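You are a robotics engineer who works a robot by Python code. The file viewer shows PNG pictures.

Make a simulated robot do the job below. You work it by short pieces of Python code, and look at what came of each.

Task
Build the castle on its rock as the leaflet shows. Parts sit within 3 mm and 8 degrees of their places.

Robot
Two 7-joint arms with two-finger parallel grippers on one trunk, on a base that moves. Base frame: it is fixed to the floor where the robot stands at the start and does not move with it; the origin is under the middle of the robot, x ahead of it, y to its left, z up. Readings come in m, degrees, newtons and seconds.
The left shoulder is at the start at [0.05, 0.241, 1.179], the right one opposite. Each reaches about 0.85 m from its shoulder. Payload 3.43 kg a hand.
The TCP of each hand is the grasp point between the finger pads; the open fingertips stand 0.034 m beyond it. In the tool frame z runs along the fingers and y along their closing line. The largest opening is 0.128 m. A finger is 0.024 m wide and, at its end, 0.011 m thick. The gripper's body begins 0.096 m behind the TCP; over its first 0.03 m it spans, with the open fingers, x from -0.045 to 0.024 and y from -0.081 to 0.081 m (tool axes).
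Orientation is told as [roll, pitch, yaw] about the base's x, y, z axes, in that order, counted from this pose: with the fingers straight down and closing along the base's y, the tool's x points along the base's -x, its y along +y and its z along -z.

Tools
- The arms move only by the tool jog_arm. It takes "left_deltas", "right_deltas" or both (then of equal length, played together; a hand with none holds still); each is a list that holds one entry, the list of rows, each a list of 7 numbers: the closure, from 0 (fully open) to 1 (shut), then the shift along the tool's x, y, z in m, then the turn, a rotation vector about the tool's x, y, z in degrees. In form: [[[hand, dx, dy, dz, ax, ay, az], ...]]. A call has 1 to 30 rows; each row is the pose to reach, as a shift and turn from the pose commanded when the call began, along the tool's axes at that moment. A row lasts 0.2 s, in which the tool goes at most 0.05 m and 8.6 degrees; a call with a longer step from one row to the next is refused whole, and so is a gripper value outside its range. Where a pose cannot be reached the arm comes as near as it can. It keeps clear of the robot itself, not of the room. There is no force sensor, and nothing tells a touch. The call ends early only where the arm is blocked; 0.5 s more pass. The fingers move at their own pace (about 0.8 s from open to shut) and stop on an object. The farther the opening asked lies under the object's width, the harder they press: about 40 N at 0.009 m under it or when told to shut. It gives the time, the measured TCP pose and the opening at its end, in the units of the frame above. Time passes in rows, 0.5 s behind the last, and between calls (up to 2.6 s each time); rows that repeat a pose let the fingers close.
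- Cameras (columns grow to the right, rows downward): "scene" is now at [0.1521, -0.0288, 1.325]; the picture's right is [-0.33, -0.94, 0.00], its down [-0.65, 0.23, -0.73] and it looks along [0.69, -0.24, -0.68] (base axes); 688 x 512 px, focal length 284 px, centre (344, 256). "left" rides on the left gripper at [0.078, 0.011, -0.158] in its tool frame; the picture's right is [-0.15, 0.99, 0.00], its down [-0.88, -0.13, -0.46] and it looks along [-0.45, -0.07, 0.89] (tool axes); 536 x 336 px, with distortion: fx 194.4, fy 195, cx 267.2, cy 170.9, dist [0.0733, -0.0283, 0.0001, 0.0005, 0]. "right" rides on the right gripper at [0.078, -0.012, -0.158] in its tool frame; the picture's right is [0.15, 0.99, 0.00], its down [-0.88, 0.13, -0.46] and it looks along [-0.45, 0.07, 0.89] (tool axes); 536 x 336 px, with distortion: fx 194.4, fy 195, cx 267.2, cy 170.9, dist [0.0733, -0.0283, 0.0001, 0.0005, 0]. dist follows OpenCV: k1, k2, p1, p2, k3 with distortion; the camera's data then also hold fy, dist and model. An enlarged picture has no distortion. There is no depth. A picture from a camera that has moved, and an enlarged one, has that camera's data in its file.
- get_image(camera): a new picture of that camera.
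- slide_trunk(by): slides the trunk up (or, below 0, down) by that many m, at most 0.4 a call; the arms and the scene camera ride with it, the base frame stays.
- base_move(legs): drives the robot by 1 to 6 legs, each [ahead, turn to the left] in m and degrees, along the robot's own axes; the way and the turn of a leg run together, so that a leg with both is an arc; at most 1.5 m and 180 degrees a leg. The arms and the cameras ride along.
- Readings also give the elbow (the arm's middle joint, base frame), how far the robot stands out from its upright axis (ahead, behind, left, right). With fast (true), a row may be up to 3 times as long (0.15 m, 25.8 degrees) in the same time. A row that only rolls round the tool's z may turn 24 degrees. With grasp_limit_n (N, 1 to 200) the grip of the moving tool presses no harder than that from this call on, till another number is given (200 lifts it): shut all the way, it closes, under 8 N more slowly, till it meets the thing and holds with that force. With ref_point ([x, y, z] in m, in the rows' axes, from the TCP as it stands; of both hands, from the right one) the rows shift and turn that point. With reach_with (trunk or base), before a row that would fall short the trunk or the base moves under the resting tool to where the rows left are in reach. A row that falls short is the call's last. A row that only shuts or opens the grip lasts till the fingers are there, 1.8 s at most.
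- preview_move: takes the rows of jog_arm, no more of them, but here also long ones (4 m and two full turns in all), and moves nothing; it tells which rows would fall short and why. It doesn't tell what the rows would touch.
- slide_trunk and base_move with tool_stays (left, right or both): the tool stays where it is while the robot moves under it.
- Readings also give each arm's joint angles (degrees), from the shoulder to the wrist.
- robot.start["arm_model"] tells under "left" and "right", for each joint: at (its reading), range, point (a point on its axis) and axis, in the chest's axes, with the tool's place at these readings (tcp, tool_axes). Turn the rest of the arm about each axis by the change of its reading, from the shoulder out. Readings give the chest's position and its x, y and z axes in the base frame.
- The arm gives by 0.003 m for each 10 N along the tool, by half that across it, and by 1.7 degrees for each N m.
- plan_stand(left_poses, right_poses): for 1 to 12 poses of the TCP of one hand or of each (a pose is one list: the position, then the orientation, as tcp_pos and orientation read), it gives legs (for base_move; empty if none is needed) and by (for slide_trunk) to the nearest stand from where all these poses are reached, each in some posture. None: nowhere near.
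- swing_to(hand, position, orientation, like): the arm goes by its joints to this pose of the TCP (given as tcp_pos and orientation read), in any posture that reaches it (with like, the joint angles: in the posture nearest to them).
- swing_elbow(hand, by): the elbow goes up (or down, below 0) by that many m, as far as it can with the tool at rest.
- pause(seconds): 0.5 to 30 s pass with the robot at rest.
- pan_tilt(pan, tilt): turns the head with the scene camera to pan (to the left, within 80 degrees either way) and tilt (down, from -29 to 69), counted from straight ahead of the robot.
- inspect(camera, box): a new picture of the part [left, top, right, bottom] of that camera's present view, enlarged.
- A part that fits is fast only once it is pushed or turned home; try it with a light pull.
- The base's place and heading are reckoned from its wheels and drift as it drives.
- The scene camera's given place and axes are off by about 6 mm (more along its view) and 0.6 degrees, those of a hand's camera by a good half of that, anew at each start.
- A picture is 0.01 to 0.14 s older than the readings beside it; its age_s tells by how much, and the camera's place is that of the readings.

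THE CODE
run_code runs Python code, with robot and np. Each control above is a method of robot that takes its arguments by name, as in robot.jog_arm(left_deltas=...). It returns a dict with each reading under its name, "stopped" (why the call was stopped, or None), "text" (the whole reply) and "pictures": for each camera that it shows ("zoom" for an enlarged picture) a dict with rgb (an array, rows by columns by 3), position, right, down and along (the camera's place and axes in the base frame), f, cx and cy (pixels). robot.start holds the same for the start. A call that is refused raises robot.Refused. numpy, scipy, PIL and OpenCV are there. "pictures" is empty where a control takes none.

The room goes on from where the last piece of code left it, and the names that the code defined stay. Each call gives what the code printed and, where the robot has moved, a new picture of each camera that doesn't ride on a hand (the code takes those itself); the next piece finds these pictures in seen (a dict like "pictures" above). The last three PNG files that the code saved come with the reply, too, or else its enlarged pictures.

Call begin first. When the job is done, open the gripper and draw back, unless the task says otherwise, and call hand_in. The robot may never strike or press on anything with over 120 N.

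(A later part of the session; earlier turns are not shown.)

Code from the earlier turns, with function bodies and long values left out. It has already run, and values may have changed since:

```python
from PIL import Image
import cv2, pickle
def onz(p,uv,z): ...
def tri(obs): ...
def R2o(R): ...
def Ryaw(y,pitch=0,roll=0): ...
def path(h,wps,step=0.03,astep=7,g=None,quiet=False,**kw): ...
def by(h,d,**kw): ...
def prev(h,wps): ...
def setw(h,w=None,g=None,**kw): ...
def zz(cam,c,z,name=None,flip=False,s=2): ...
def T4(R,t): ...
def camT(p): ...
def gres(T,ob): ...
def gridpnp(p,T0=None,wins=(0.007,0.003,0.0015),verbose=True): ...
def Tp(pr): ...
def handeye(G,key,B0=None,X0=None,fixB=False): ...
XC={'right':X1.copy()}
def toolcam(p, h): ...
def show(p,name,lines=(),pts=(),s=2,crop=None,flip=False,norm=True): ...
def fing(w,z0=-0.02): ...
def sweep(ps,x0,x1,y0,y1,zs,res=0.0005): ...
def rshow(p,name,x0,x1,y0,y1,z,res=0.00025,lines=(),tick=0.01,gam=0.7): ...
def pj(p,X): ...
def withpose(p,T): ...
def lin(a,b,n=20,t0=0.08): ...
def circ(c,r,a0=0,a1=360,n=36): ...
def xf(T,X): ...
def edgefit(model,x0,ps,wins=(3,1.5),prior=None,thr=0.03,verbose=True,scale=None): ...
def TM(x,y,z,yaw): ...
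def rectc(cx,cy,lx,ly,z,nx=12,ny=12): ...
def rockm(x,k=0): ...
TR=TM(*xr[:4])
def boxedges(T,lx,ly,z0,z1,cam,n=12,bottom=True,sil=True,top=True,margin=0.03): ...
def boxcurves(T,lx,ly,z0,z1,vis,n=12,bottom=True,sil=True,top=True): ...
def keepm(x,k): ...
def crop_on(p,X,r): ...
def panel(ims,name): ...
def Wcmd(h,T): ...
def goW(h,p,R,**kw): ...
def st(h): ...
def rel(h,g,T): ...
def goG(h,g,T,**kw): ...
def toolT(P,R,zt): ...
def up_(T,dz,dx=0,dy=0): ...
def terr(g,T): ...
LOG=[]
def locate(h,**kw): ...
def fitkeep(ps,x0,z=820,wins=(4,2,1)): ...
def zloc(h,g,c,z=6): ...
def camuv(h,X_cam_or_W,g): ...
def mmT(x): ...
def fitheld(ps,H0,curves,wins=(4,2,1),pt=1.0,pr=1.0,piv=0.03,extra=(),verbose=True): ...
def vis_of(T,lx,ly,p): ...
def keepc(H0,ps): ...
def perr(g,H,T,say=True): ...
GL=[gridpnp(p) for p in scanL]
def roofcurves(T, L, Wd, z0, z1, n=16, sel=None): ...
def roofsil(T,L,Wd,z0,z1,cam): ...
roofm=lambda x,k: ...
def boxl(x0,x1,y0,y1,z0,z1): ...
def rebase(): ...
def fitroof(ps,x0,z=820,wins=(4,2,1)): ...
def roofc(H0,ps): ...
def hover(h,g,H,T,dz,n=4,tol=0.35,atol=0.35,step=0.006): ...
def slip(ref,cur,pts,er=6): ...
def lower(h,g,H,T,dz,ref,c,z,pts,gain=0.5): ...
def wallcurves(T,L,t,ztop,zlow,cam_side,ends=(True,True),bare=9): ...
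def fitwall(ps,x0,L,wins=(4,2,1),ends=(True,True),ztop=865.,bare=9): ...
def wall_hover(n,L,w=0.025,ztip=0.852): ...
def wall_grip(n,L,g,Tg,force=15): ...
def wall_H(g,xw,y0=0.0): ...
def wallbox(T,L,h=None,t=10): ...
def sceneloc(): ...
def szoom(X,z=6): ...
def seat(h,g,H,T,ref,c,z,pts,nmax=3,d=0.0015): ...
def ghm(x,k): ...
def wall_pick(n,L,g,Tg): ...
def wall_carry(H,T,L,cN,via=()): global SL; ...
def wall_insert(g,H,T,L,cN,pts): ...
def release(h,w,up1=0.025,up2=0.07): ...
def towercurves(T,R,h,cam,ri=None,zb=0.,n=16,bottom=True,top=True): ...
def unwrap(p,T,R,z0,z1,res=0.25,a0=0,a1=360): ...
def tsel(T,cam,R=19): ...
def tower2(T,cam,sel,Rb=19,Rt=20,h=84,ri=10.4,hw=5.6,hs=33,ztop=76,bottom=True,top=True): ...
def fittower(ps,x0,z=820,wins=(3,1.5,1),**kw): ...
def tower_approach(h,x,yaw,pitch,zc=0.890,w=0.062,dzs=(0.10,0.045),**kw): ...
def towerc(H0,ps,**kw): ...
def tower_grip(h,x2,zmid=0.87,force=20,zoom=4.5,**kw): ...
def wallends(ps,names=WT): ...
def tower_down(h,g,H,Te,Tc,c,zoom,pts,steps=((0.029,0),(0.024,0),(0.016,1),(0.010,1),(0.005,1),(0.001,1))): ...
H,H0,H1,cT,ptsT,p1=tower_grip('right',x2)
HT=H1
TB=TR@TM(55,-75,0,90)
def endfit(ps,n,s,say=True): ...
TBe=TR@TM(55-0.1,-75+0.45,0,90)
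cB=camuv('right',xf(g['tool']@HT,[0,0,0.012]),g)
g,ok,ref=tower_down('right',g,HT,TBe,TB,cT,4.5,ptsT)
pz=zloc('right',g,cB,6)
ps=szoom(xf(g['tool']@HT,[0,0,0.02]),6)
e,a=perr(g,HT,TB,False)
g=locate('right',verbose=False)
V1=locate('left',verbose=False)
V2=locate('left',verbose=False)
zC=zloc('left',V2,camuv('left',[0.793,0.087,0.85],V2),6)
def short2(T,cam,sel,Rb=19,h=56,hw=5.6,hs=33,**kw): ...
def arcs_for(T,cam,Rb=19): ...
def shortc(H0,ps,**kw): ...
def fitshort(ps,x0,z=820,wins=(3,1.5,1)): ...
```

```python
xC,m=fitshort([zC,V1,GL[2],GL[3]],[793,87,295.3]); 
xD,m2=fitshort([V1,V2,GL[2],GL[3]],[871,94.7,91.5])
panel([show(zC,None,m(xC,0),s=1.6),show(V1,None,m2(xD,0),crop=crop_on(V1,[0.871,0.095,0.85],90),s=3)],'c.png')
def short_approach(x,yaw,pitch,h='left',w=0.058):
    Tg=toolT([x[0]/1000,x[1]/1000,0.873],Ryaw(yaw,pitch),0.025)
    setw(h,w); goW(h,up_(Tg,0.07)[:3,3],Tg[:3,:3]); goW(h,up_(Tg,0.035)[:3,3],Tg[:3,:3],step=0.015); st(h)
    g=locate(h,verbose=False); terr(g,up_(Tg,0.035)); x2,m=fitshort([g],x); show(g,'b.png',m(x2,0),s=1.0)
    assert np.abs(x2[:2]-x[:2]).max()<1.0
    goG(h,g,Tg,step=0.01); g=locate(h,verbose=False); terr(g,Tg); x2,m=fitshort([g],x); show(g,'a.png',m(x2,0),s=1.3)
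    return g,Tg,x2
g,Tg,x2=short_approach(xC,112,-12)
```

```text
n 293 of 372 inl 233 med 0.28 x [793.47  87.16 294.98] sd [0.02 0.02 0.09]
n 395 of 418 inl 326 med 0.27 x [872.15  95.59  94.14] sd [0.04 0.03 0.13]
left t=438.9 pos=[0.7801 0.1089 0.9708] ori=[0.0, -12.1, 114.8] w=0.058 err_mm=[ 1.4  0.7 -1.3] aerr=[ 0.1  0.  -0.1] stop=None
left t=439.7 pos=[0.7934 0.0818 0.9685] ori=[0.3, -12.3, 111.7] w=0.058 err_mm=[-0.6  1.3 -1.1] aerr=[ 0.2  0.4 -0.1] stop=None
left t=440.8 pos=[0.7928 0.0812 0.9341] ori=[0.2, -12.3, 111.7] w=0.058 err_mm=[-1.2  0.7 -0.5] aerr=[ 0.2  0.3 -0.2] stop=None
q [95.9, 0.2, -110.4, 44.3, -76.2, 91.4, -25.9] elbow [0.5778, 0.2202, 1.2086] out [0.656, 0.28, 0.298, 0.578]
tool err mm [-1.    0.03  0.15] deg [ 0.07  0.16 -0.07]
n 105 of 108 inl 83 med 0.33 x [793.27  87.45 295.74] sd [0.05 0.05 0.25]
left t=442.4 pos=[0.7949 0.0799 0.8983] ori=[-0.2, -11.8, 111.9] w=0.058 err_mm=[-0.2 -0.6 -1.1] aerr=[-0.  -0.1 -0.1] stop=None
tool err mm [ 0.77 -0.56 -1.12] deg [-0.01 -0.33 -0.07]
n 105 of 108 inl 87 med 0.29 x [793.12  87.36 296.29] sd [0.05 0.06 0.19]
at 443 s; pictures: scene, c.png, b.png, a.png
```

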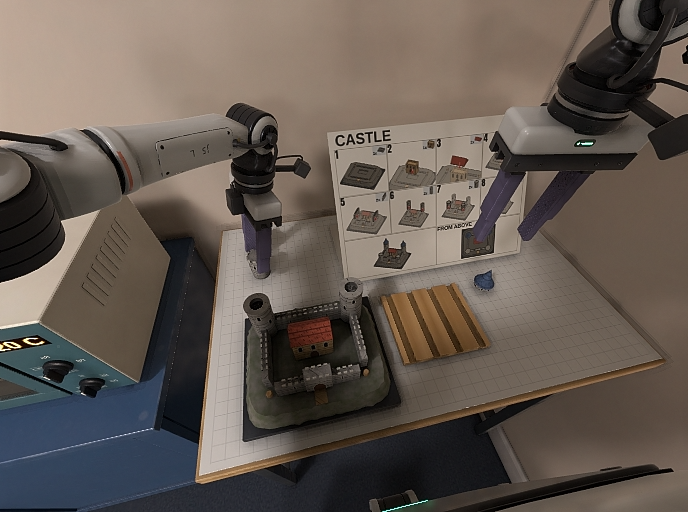

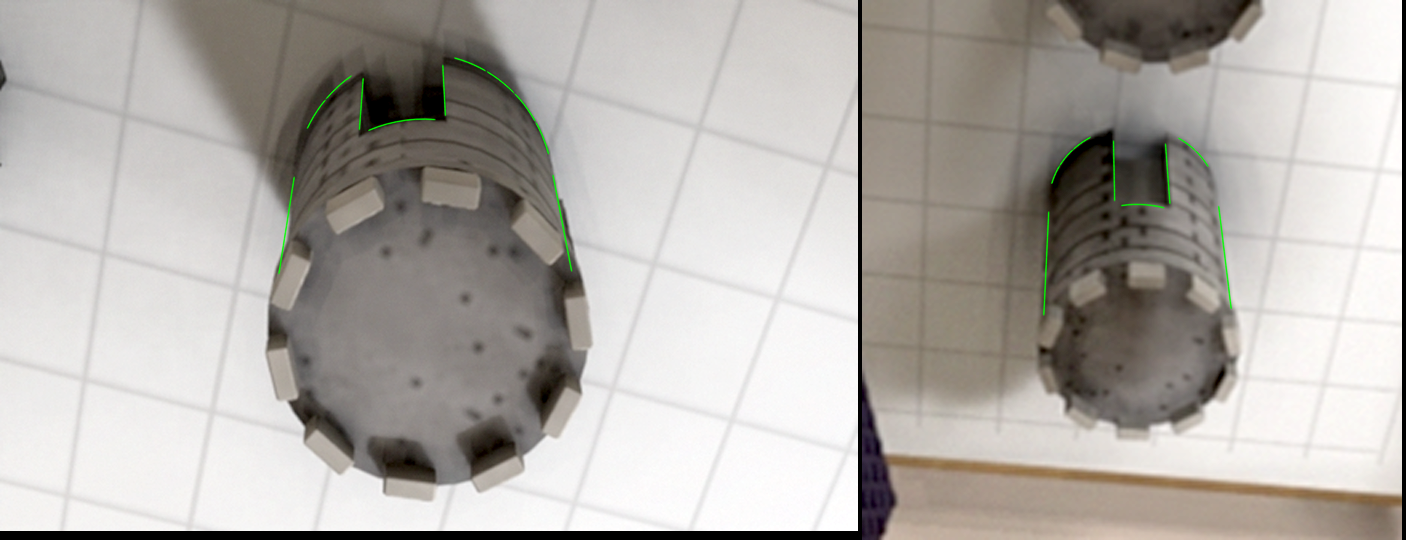

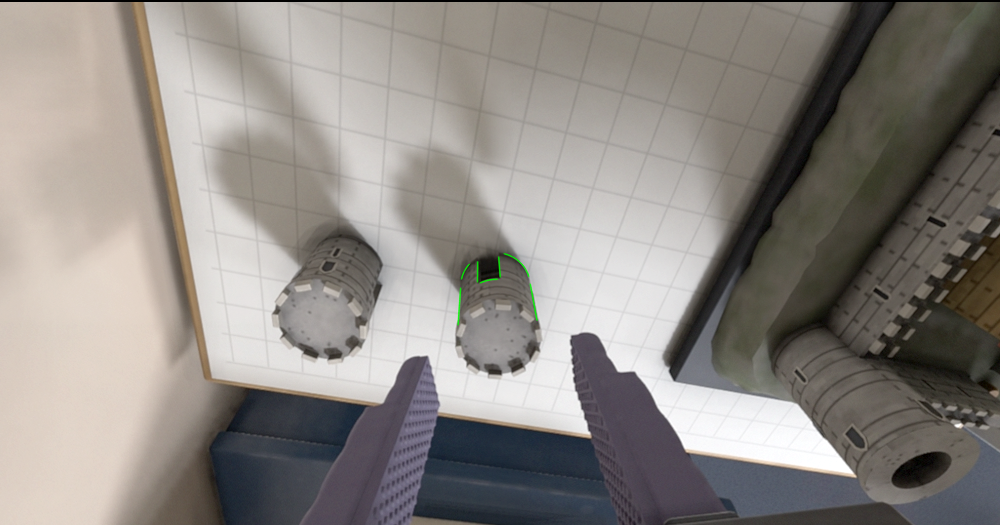

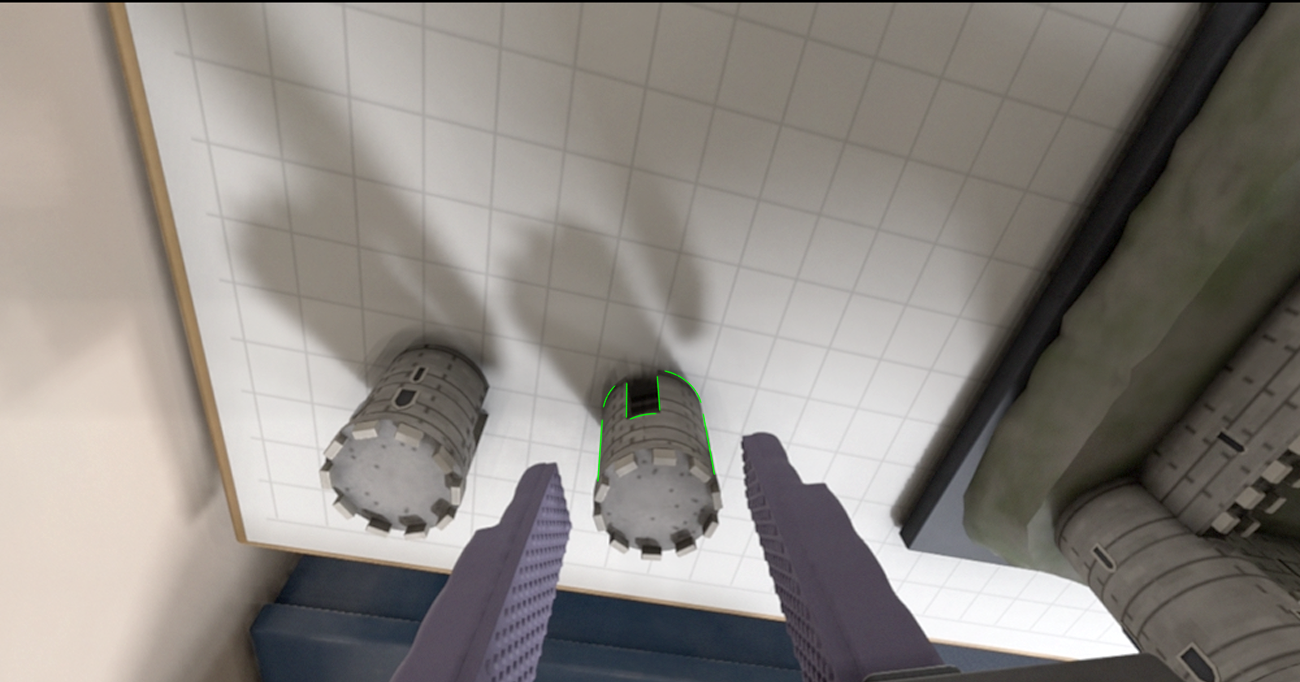

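```python
def short_grip(h,x2,zoom=5.5):
    setw(h,g=1.0,grasp_limit_n=20)
    g=locate(h,verbose=False)
    c=camuv(h,[x2[0]/1000,x2[1]/1000,0.858],g)
    pz=zloc(h,g,c,zoom); x3,m=fitshort([pz],x2,wins=(6,3,1.5))
    H=np.linalg.inv(g['tool'])@TM(x3[0],x3[1],820,x3[2]); print('H',H[:3,3]*1000,R2o(H[:3,:3].T))
    p0=toolcam(pz,h)
    by(h,(0,0,0.03),step=0.008)
    p1=toolcam(zz(h,c,zoom),h); H1,x,m=fitheld([p1],H,shortc(H,[p1]),pt=0.2,pr=0.25,piv=0.04)
    pts=[xf(H,circ((0,0,z),19)/1000) for z in (0,56)]; slip(p0,p1,pts)
    show(p1,'a.png',m(x,0),s=2.5)
    return H,H1,c,pts,p1
H,H1,cT,ptsT,p1=short_grip('left',x2)
```

```text
left t=444.3 pos=[0.7947 0.0806 0.8974] ori=[-0.3, -11.8, 112.0] w=0.0368 err_mm=[-0.4  0.1 -2. ] aerr=[-0.  -0.2 -0. ] stop=None
n 92 of 108 inl 76 med 0.27 x [793.71  87.46 295.76] sd [0.03 0.03 0.1 ]
H [10.2844  0.2788 75.9839] [ -0.3423 -11.8515 176.2828]
left t=446.0 pos=[0.7947 0.0802 0.9286] ori=[-0.3, -11.8, 111.9] w=0.0368 err_mm=[-0.4 -0.3 -0.8] aerr=[-0.  -0.2 -0.1] stop=None
n 99 of 108 inl 86 med 0.18 x [-0.41 -0.03 -0.8   0.05  0.21  0.33] sd [0.15 0.05 0.29 0.07 0.09 0.1 ]
slip: cc 0.85 mean [-0.02  0.01] max 0.09 mm
at 446 s; pictures: scene, a.png
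```

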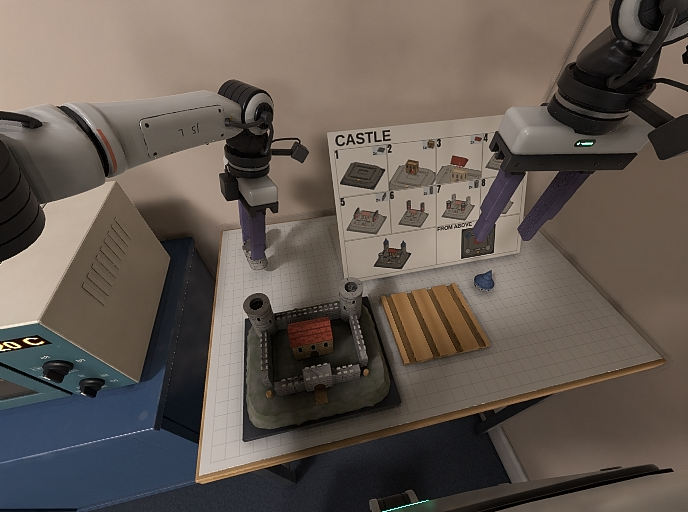

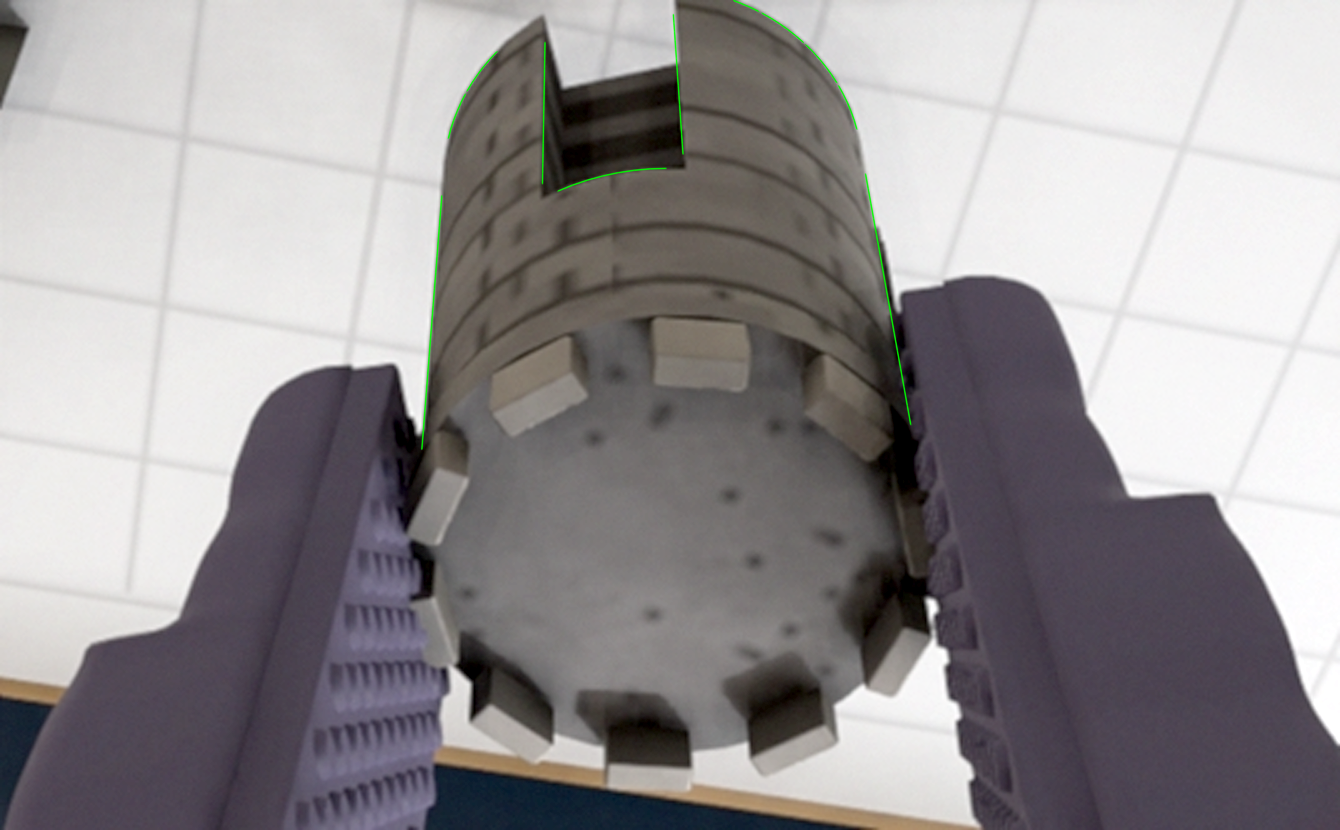

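```python
def refit3(p,H):
    c=shortc(H,[p]); m=lambda x,k: c(H@TM(x[0],x[1],0,x[2]),k,[])
    x=edgefit(m,[0,0,0],[p],wins=(3,1.5)); return H@TM(x[0],x[1],0,x[2])
HT=refit3(p1,H)
goW('right',(0.62,-0.36,1.06),Ryaw(-15,-5))
TC=TR@TM(-55,-75,0,0); Tt=TC@np.linalg.inv(HT); print(Tt[:3,3],R2o(Tt[:3,:3]))
by('left',(-0.01,0,0.13),step=0.025)
prev('left',[Wcmd('left',up_(Tt,0.125)),Wcmd('left',Tt)])
path('left',[Wcmd('left',up_(Tt,0.125))]); goW('left',up_(Tt,0.065)[:3,3],Tt[:3,:3],step=0.015); st('left')
g=locate('left'); perr(g,HT,TC)
p2=toolcam(zz('left',cT,5.5),'left'); _=refit3(p2,HT)
pw=zloc('left',g,camuv('left',xf(TR,[-0.045,-0.065,0.03]),g),6)
SL=sceneloc(); ps=szoom(xf(g['tool']@HT,[0,0,-0.01]),6)
show(ps,'b.png',shortc(g['tool']@HT,[ps])(g['tool']@HT,0,[]),s=2)
Ls=[]
for n,s in (('gate',1),('right',-1)):
    endfit([ps],n,s); endfit([pw],n,s); d,c=endfit([ps,pw],n,s); Ls+=c
show(pw,'a.png',Ls,s=2.5)
```

```text
n 98 of 108 inl 75 med 0.31 x [-0.21 -0.08  0.31] sd [0.03 0.02 0.09]
right t=447.0 pos=[ 0.6173 -0.3618  1.0638] ori=[-0.2, -5.2, -15.1] w=0.0562 err_mm=[-0.5 -0.3  1.7] aerr=[-0.2 -0.1 -0. ] stop=None
[ 0.5277 -0.0821  0.9365] [ -0.3423 -11.8515 176.9767]
left t=448.6 pos=[0.7862 0.0795 1.0595] ori=[-0.1, -11.9, 111.8] w=0.0368 err_mm=[ 1.1 -1.   0.1] aerr=[ 0.   0.  -0.2] stop=None
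every row is in reach
left t=451.3 pos=[ 0.5244 -0.0834  1.0628] ori=[-0.6, -12.2, 177.0] w=0.0368 err_mm=[-1.6  0.  -0.8] aerr=[0.3 0.3 0.1] stop=None
left t=452.4 pos=[ 0.5267 -0.0826  1.0021] ori=[-0.5, -11.8, 176.7] w=0.0368 err_mm=[ 0.7  0.8 -1.5] aerr=[ 0.2 -0.1 -0.2] stop=None
q [116.2, -3.2, -106.8, 93.0, -51.3, 74.1, 81.8] elbow [0.5485, 0.2006, 1.3152] out [0.443, 0.28, 0.295, 0.595]
n=107 inl=106 rms=0.042 shift=[-0.9 -0.4  0.9] rot=[ 0.07 -0.07  0.06] sd=[0.05 0.09 0.04]
tool W [ 527.7139  -81.6901 1001.1366] [ -0.5802 -11.7365 176.8813]
part err mm [ 0.2   0.74 64.62] deg [ 0.22 -0.13 -0.14]
n 90 of 108 inl 77 med 0.21 x [ 0.33 -0.02 -0.07] sd [0.02 0.02 0.08]
n=681 inl=676 rms=0.053 shift=[0.  0.1 0. ] rot=[ 0.01  0.01 -0.02] sd=[0.03 0.04 0.01]
gate 1 end offset in rock frame [ 0.17 -0.59]
gate 1 end offset in rock frame [-0.84 -0.14]
gate 1 end offset in rock frame [-0.84 -0.54]
right -1 end offset in rock frame [-0.55 -0.56]
right -1 end offset in rock frame [-0.98 -0.01]
right -1 end offset in rock frame [-0.98 -0.49]
at 453 s; pictures: scene, b.png, a.png
```

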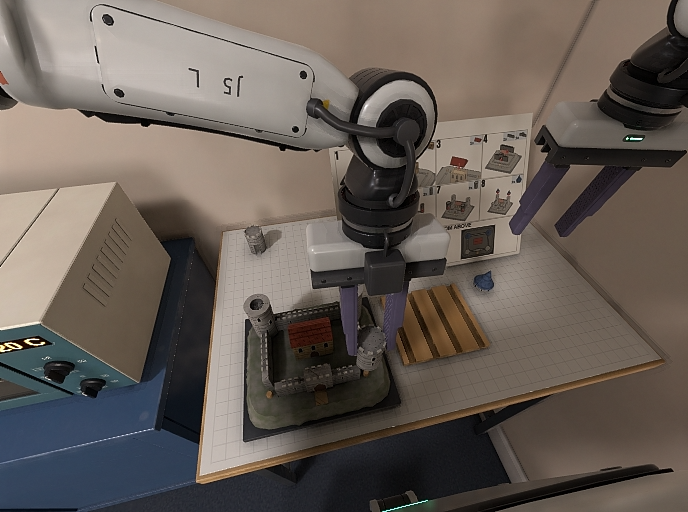

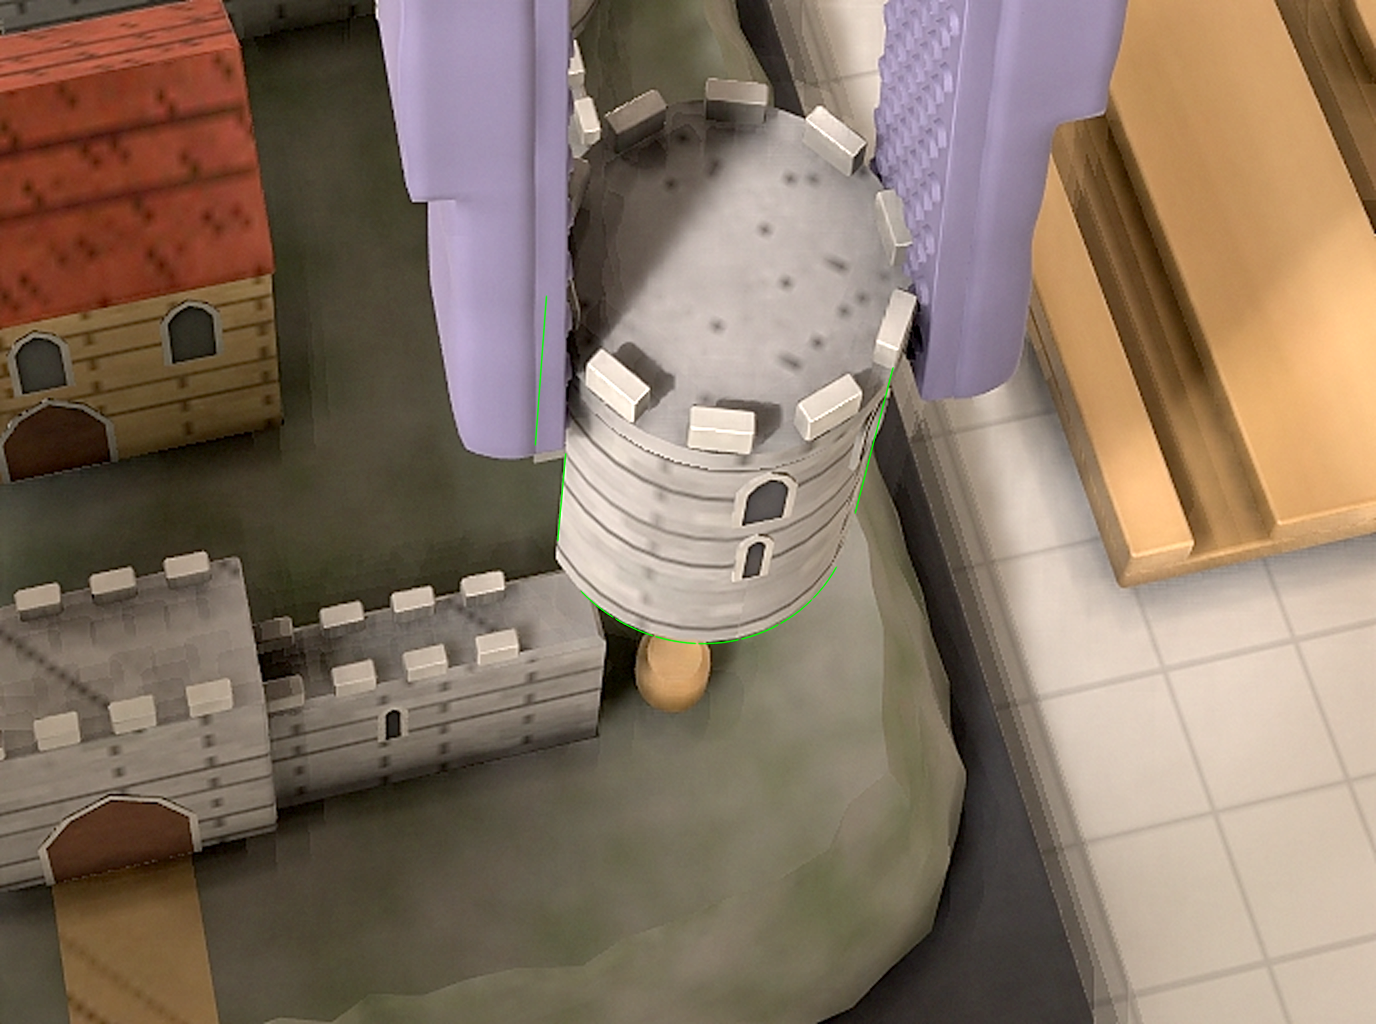

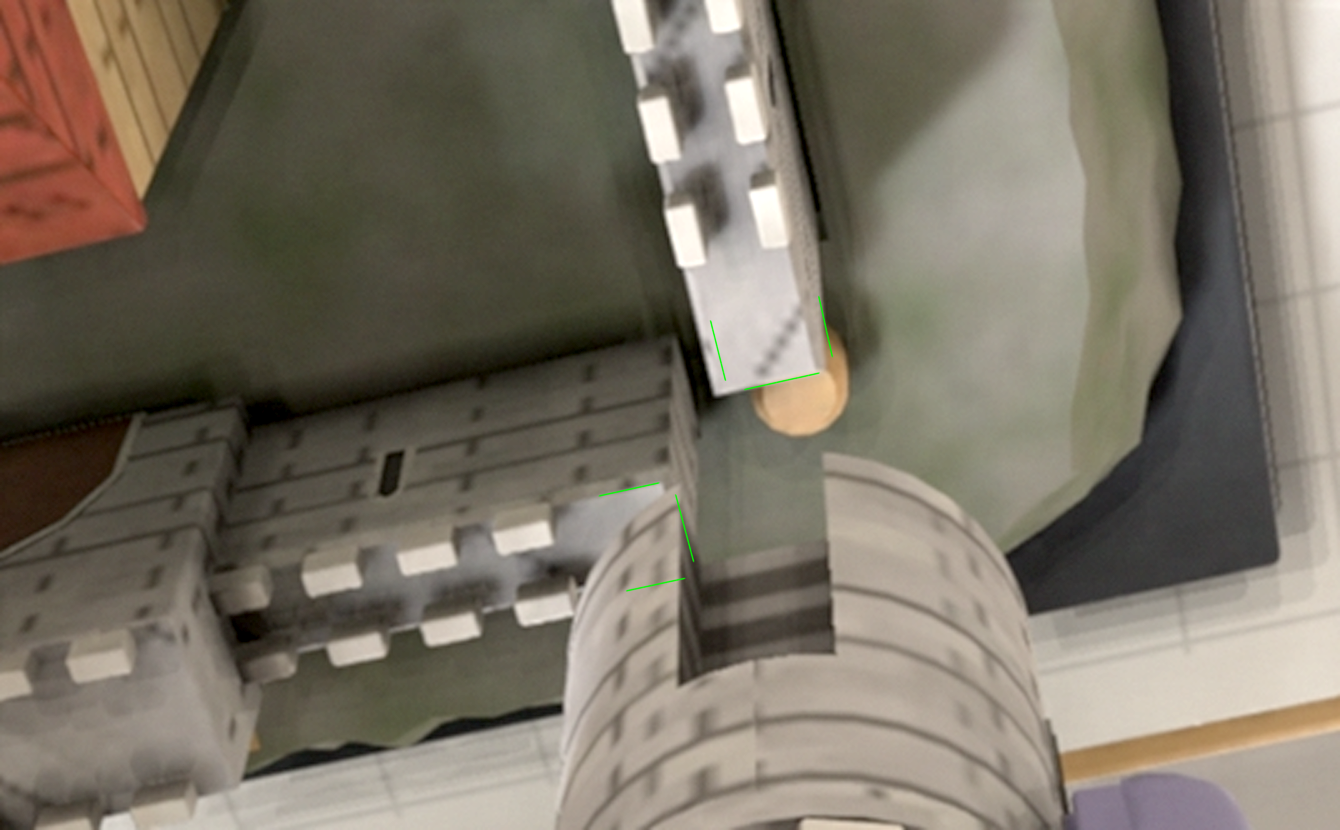

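```python
pt=withpose(p1,np.linalg.inv(HT)@XC['left'])
for uv in [(562,90),(678,67),(543,17),(678,-2)]: print(onz(pt,(np.array(uv)+0.5)/2.5-0.5,0)*1000)
def rframe(p,T): return withpose(p,np.linalg.inv(T)@camT(p))
ims=[rshow(rframe(p,TR),None,-0.068,-0.030,-0.090,-0.048,0.0308,0.0001,tick=0.005,gam=0.9) for p in (pw,ps,[q for q in LOG if q['cam']=='right' and q['tool'][2,3]>1.04][-1])]
panel(ims,'a.png')
```

```text
[10.9499  5.8342  0.    ]
[10.7813 -4.5967  0.    ]
[18.0028  5.8102  0.    ]
[17.0773 -5.9452  0.    ]
at 453 s; pictures: a.png
```

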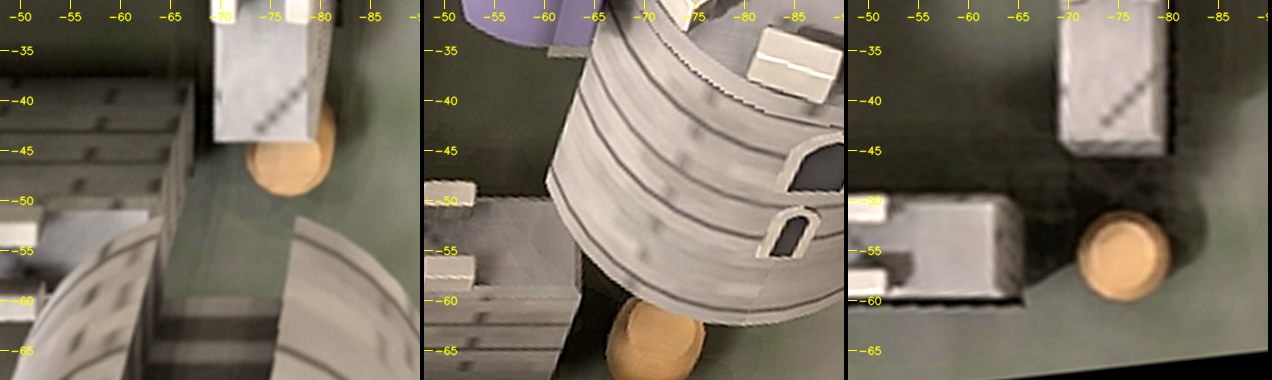

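```python
HT=HT@TM(0.1,0,0,0)
TCe=TR@TM(-55-0.25,-75+0.3,0,0)
goG('left',g,up_(TCe,0.042)@np.linalg.inv(HT),step=0.008,quiet=True); g=locate('left',verbose=False); perr(g,HT,TCe)
g=hover('left',g,HT,TCe,0.0332,n=6,tol=0.35,atol=0.5)
cB=camuv('left',xf(g['tool']@HT,[0,0,0.012]),g)
pz=zloc('left',g,cB,6); show(pz,'c.png',s=2)
g,ok,ref=tower_down('left',g,HT,TCe,TC,cT,5.5,ptsT)
pz=zloc('left',g,cB,6); show(pz,'a.png',s=2)
ps=szoom(xf(g['tool']@HT,[0,0,0.02]),6); show(ps,'b.png',s=2.5,crop=(170,100,520,400))
```

```text
part err mm [ 0.6  -1.41 42.3 ] deg [-0.2  -0.08 -0.16]
part err mm [-0.83  0.01 32.72] deg [-0.15  0.46  0.36]
part err mm [-0.19  0.26 32.46] deg [0.06 0.06 0.04]
part err mm [-0.22  0.17 29.56] deg [0.07 0.06 0.02]
slip: cc 0.91 mean [-0.  0.] max 0.04 mm
part err mm [-0.12  0.08 23.81] deg [0.11 0.09 0.01]
slip: cc 0.87 mean [-0.01  0.01] max 0.06 mm
part err mm [-0.19  0.54 16.2 ] deg [0.1  0.07 0.02]
slip: cc 0.83 mean [-0.01 -0.  ] max 0.02 mm
part err mm [-0.14  0.34 10.48] deg [0.08 0.08 0.02]
slip: cc 0.82 mean [-0.01 -0.  ] max 0.02 mm
part err mm [ 0.56 -0.67  4.64] deg [0.07 0.07 0.03]
slip: cc 0.82 mean [ 0.01 -0.  ] max 0.04 mm
part err mm [0.22 0.61 1.11] deg [0.08 0.07 0.04]
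slip: cc 0.79 mean [0.02 0.  ] max 0.08 mm
at 465 s; pictures: scene, c.png, a.png, b.png
```

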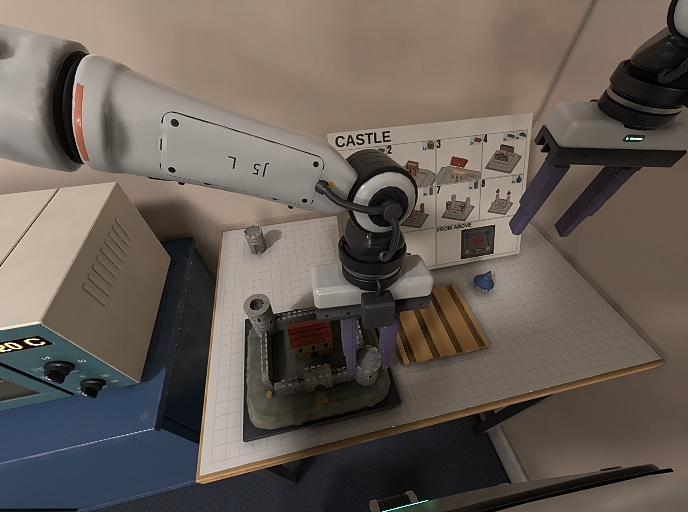

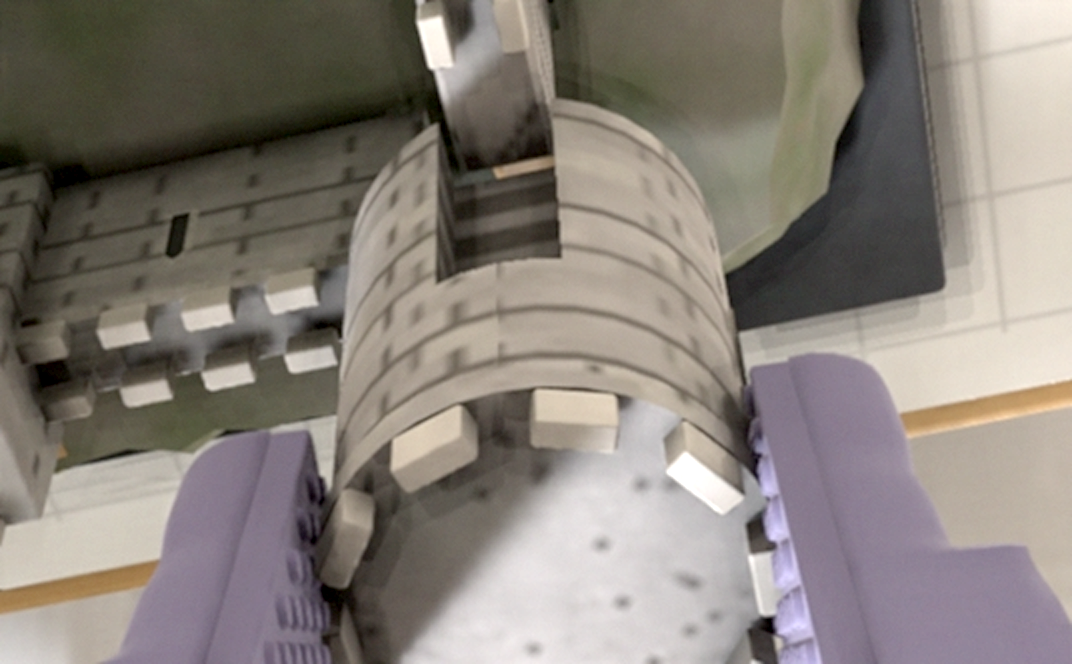

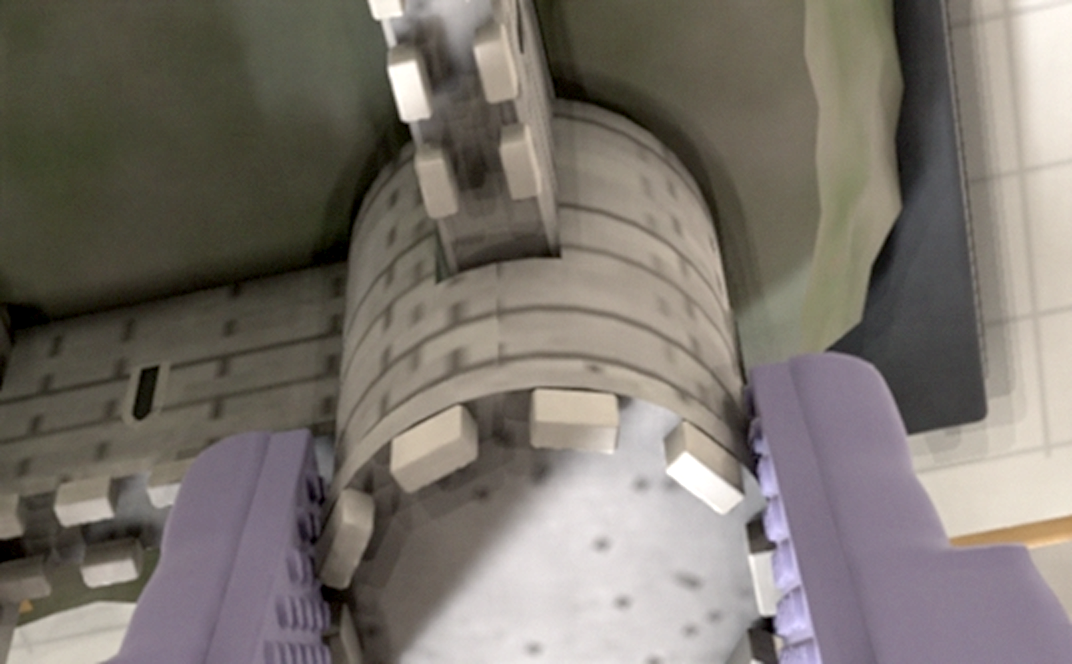

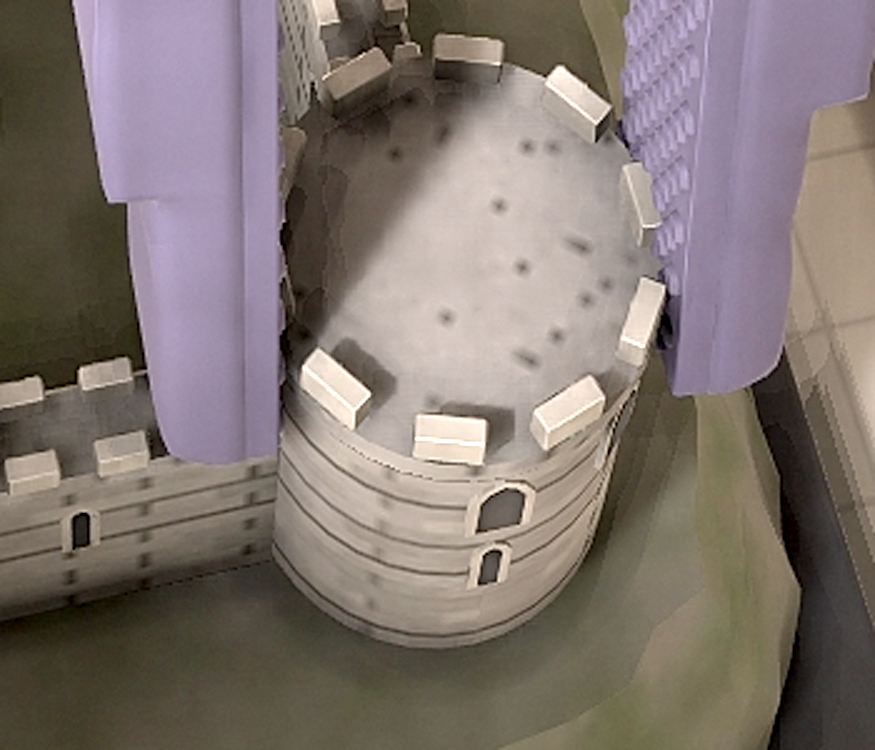

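```python
g=seat('left',g,HT,TC,ref,cT,5.5,ptsT)
e,a=perr(g,HT,TC,False); assert e[2]<0.5
release('left',0.053,0.03,0.085)
g=locate('left',verbose=False); show(g,'d.png',s=1)
path('left',[Wcmd('left',T4(Ryaw(90,-12),[0.66,0.06,1.06])),Wcmd('left',T4(Ryaw(2,-14),[0.80,0.095,1.04]))])
g,Tg,x2=short_approach(xD,2,-14)
```

```text
part err mm [0.21 0.64 0.09] deg [0.06 0.1  0.  ]
slip: cc 0.78 mean [0.01 0.01] max 0.09 mm
part err mm [0.17 0.62 0.02] deg [0.03 0.12 0.02]
slip: cc 0.78 mean [0.01 0.01] max 0.09 mm
left t=468.2 pos=[ 0.5264 -0.0834  0.9384] ori=[-0.3, -11.9, 176.9] w=0.0528 err_mm=[ 0.9 -0.2  0.4] aerr=[-0.1  0.1 -0.1] stop=None
left t=470.9 pos=[ 0.526  -0.0809  1.0526] ori=[-0.3, -11.9, 177.0] w=0.0528 err_mm=[ 0.5  2.3 -0.4] aerr=[-0.1  0.1  0. ] stop=None
left t=477.6 pos=[0.7983 0.0935 1.0416] ori=[-0.2, -13.7, 2.0] w=0.0528 err_mm=[-0.3  0.3 -0.5] aerr=[-0.2  0.3  0.1] stop=None
left t=478.3 pos=[0.7992 0.0935 1.0409] ori=[-0.2, -13.7, 2.0] w=0.0581 err_mm=[ 0.6  0.3 -1.2] aerr=[-0.2  0.3  0.1] stop=None
left t=479.7 pos=[0.8642 0.0945 0.9694] ori=[0.2, -13.9, 1.8] w=0.0581 err_mm=[-0.6  1.   0. ] aerr=[ 0.2  0.1 -0. ] stop=None
left t=480.7 pos=[0.8641 0.093  0.9355] ori=[0.2, -14.0, 1.8] w=0.0581 err_mm=[-0.7 -0.5  1.1] aerr=[ 0.2  0.  -0. ] stop=None
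q [92.3, 12.0, -100.2, 55.5, -93.0, 73.8, -132.5] elbow [0.5785, 0.2811, 1.1957] out [0.667, 0.28, 0.355, 0.595]
tool err mm [-0.03  0.13  0.42] deg [0.14 0.09 0.07]
n 89 of 96 inl 68 med 0.29 x [872.16  95.42  93.54] sd [0.09 0.05 0.22]
left t=482.5 pos=[0.8643 0.0931 0.899 ] ori=[0.2, -13.9, 1.8] w=0.0581 err_mm=[-0.5 -0.1  0.1] aerr=[0.3 0.2 0. ] stop=None
tool err mm [ 0.15 -0.28 -0.21] deg [-0.37  0.16  0.06]
n 78 of 96 inl 71 med 0.21 x [871.97  95.56  93.65] sd [0.07 0.04 0.17]
at 483 s; pictures: scene, d.png, b.png, a.png
```

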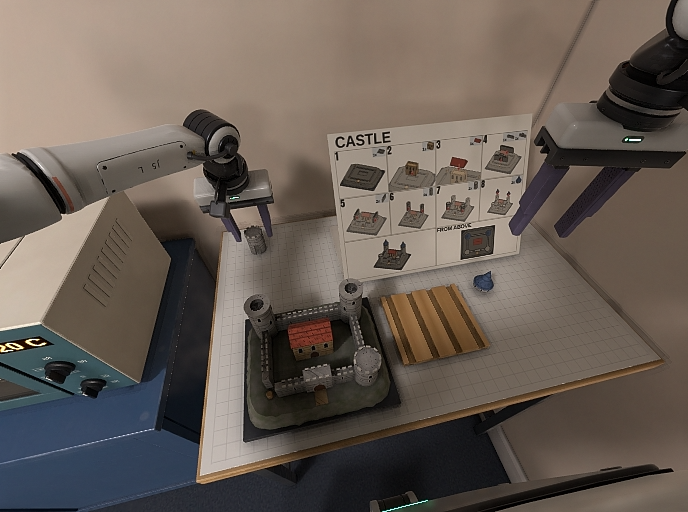

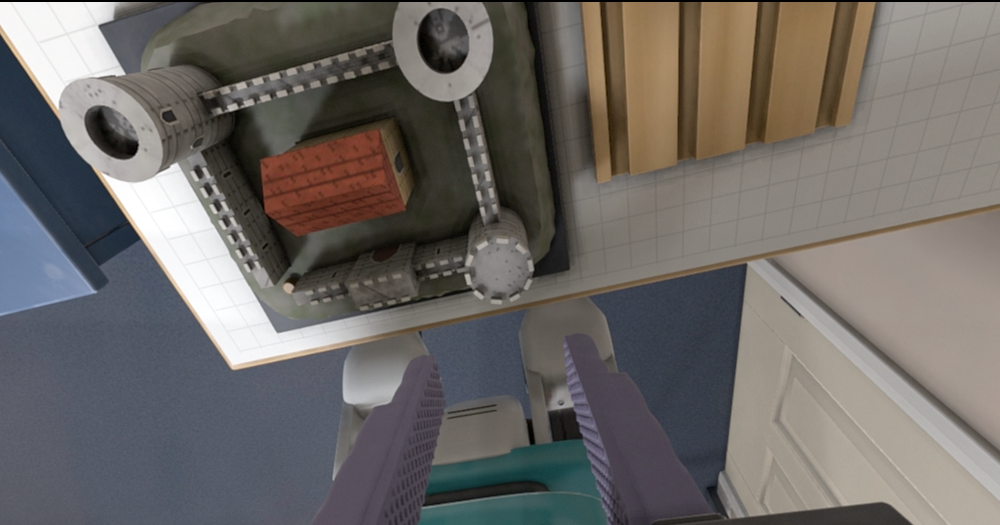

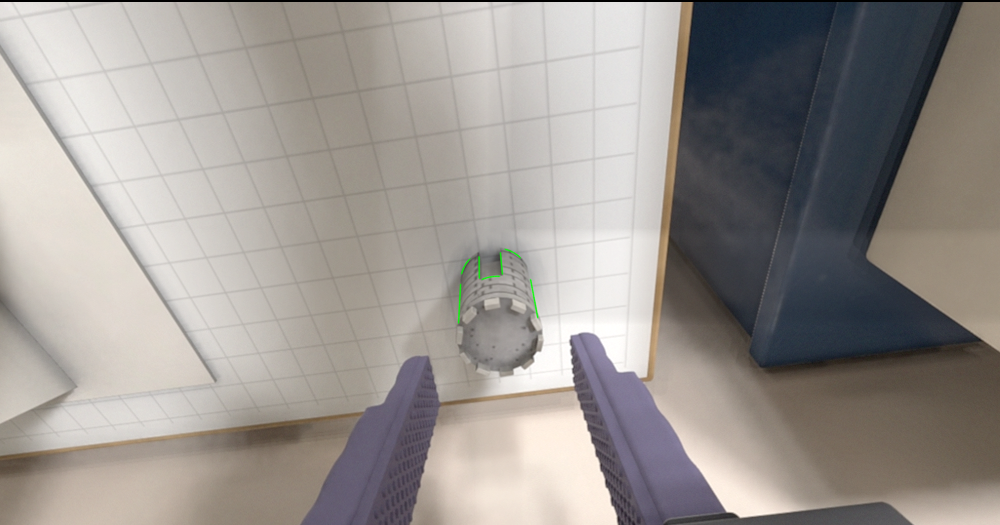

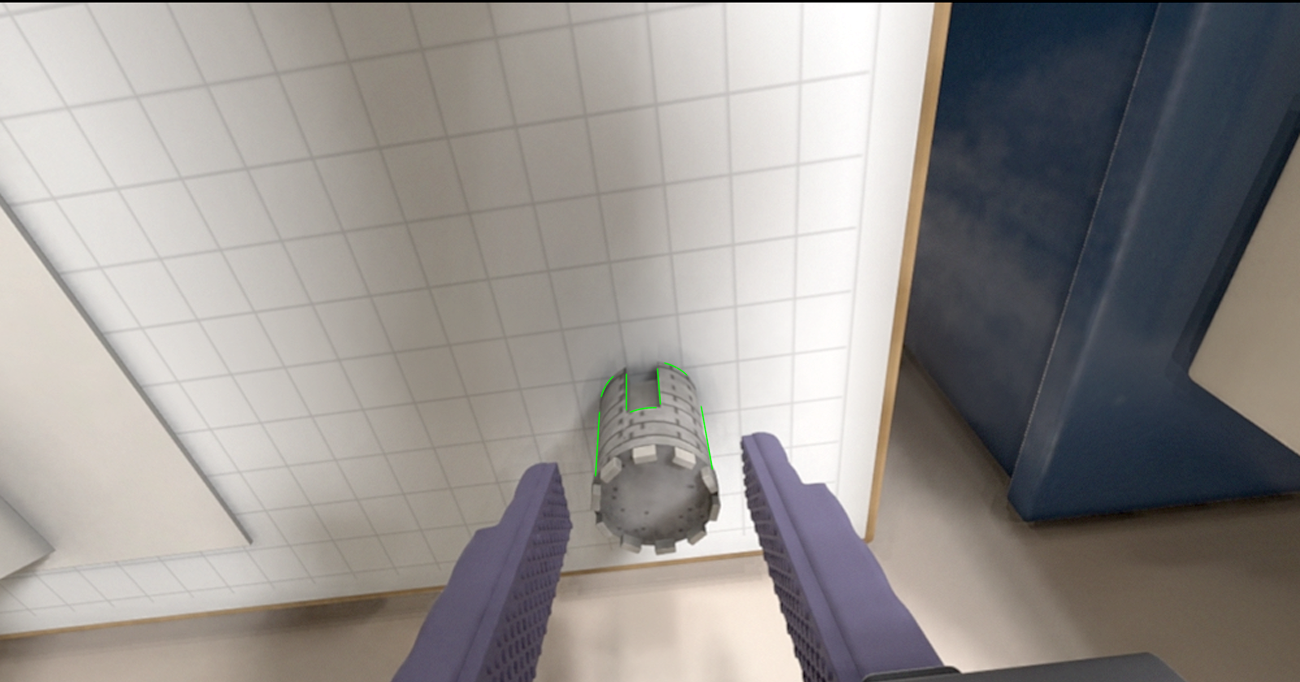

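```python
H,H1,cT,ptsT,p1=short_grip('left',x2); HT=refit3(p1,H)
SL=sceneloc(); ps0=szoom(xf(TR,[-0.05,0.07,0.03]),6)
TD=TR@TM(-55,75,0,270); Tt=TD@np.linalg.inv(HT); print(Tt[:3,3],R2o(Tt[:3,:3]))
by('left',(-0.03,0,0.13),step=0.025)
path('left',[Wcmd('left',T4(Ryaw(90,-14),[0.68,0.09,1.06])),Wcmd('left',up_(Tt,0.125))]); goW('left',up_(Tt,0.075)[:3,3],Tt[:3,:3],step=0.015); st('left')
g=locate('left'); perr(g,HT,TD)
p2=toolcam(zz('left',cT,5.5),'left'); _=refit3(p2,HT)
pw=zloc('left',g,camuv('left',xf(TR,[-0.045,0.065,0.03]),g),6)
SL=sceneloc(); ps=szoom(xf(g['tool']@HT,[0,0,-0.01]),6)
show(ps,'b.png',shortc(g['tool']@HT,[ps])(g['tool']@HT,0,[]),s=2)
panel([rshow(rframe(p,TR),None,-0.068,-0.030,0.048,0.090,0.0308,0.00008,tick=0.005,gam=0.9) for p in (pw,ps0)],'c.png')
```

```text
left t=484.3 pos=[0.8645 0.0933 0.8991] ori=[-0.4, -13.9, 2.0] w=0.0371 err_mm=[-0.3  0.1  0.2] aerr=[-0.3  0.2  0.1] stop=None
n 82 of 108 inl 70 med 0.23 x [871.99  95.17  93.98] sd [0.03 0.02 0.1 ]
H [12.8145  0.4441 76.1602] [ -0.4044 -13.8207 -91.8093]
left t=486.0 pos=[0.8651 0.0929 0.9276] ori=[-0.3, -13.9, 2.0] w=0.0372 err_mm=[ 0.3 -0.3 -1.3] aerr=[-0.2  0.2  0.1] stop=None
n 76 of 96 inl 68 med 0.22 x [-0.02  0.04  0.06 -0.06 -0.13 -0.08] sd [0.04 0.1  0.17 0.09 0.08 0.1 ]
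slip: cc 0.95 mean [0. 0.] max 0.02 mm
n 73 of 96 inl 62 med 0.28 x [ 0.02 -0.02 -0.09] sd [0.02 0.03 0.1 ]
n=742 inl=732 rms=0.049 shift=[-0.   0.1  0. ] rot=[ 0.01  0.01 -0.02] sd=[0.03 0.04 0.01]
[0.5251 0.0681 0.937 ] [ -0.4044 -13.8207 179.2855]
left t=487.5 pos=[0.8349 0.0931 1.0575] ori=[-0.3, -13.9, 2.1] w=0.0372 err_mm=[ 0.1 -0.1 -1.4] aerr=[-0.2  0.2  0.2] stop=None
left t=493.5 pos=[0.5239 0.0658 1.064 ] ori=[-0.4, -14.1, 179.3] w=0.0372 err_mm=[ 0.2 -1.  -0.2] aerr=[-0.   0.3  0.1] stop=None
left t=494.6 pos=[0.5247 0.0688 1.0129] ori=[-0.5, -13.9, 179.2] w=0.0372 err_mm=[ 1.   2.  -1.3] aerr=[ 0.1  0.1 -0. ] stop=None
q [118.1, 25.3, -108.8, 115.2, -55.0, 77.2, 79.1] elbow [0.5278, 0.354, 1.3162] out [0.446, 0.28, 0.42, 0.595]
n=80 inl=78 rms=0.049 shift=[-0.5 -1.4  0.9] rot=[ 0.04 -0.06 -0.11] sd=[0.11 0.17 0.06]
tool W [ 525.7531   69.1104 1011.7927] [ -0.4421 -13.6426 179.3045]
part err mm [-1.04  0.89 74.73] deg [0.18 0.03 0.01]
n 68 of 96 inl 57 med 0.25 x [0.02 0.23 0.13] sd [0.03 0.03 0.11]
n=601 inl=591 rms=0.049 shift=[0.  0.1 0. ] rot=[ 0.01  0.01 -0.02] sd=[0.03 0.04 0.02]
at 495 s; pictures: scene, a.png, b.png, c.png
```

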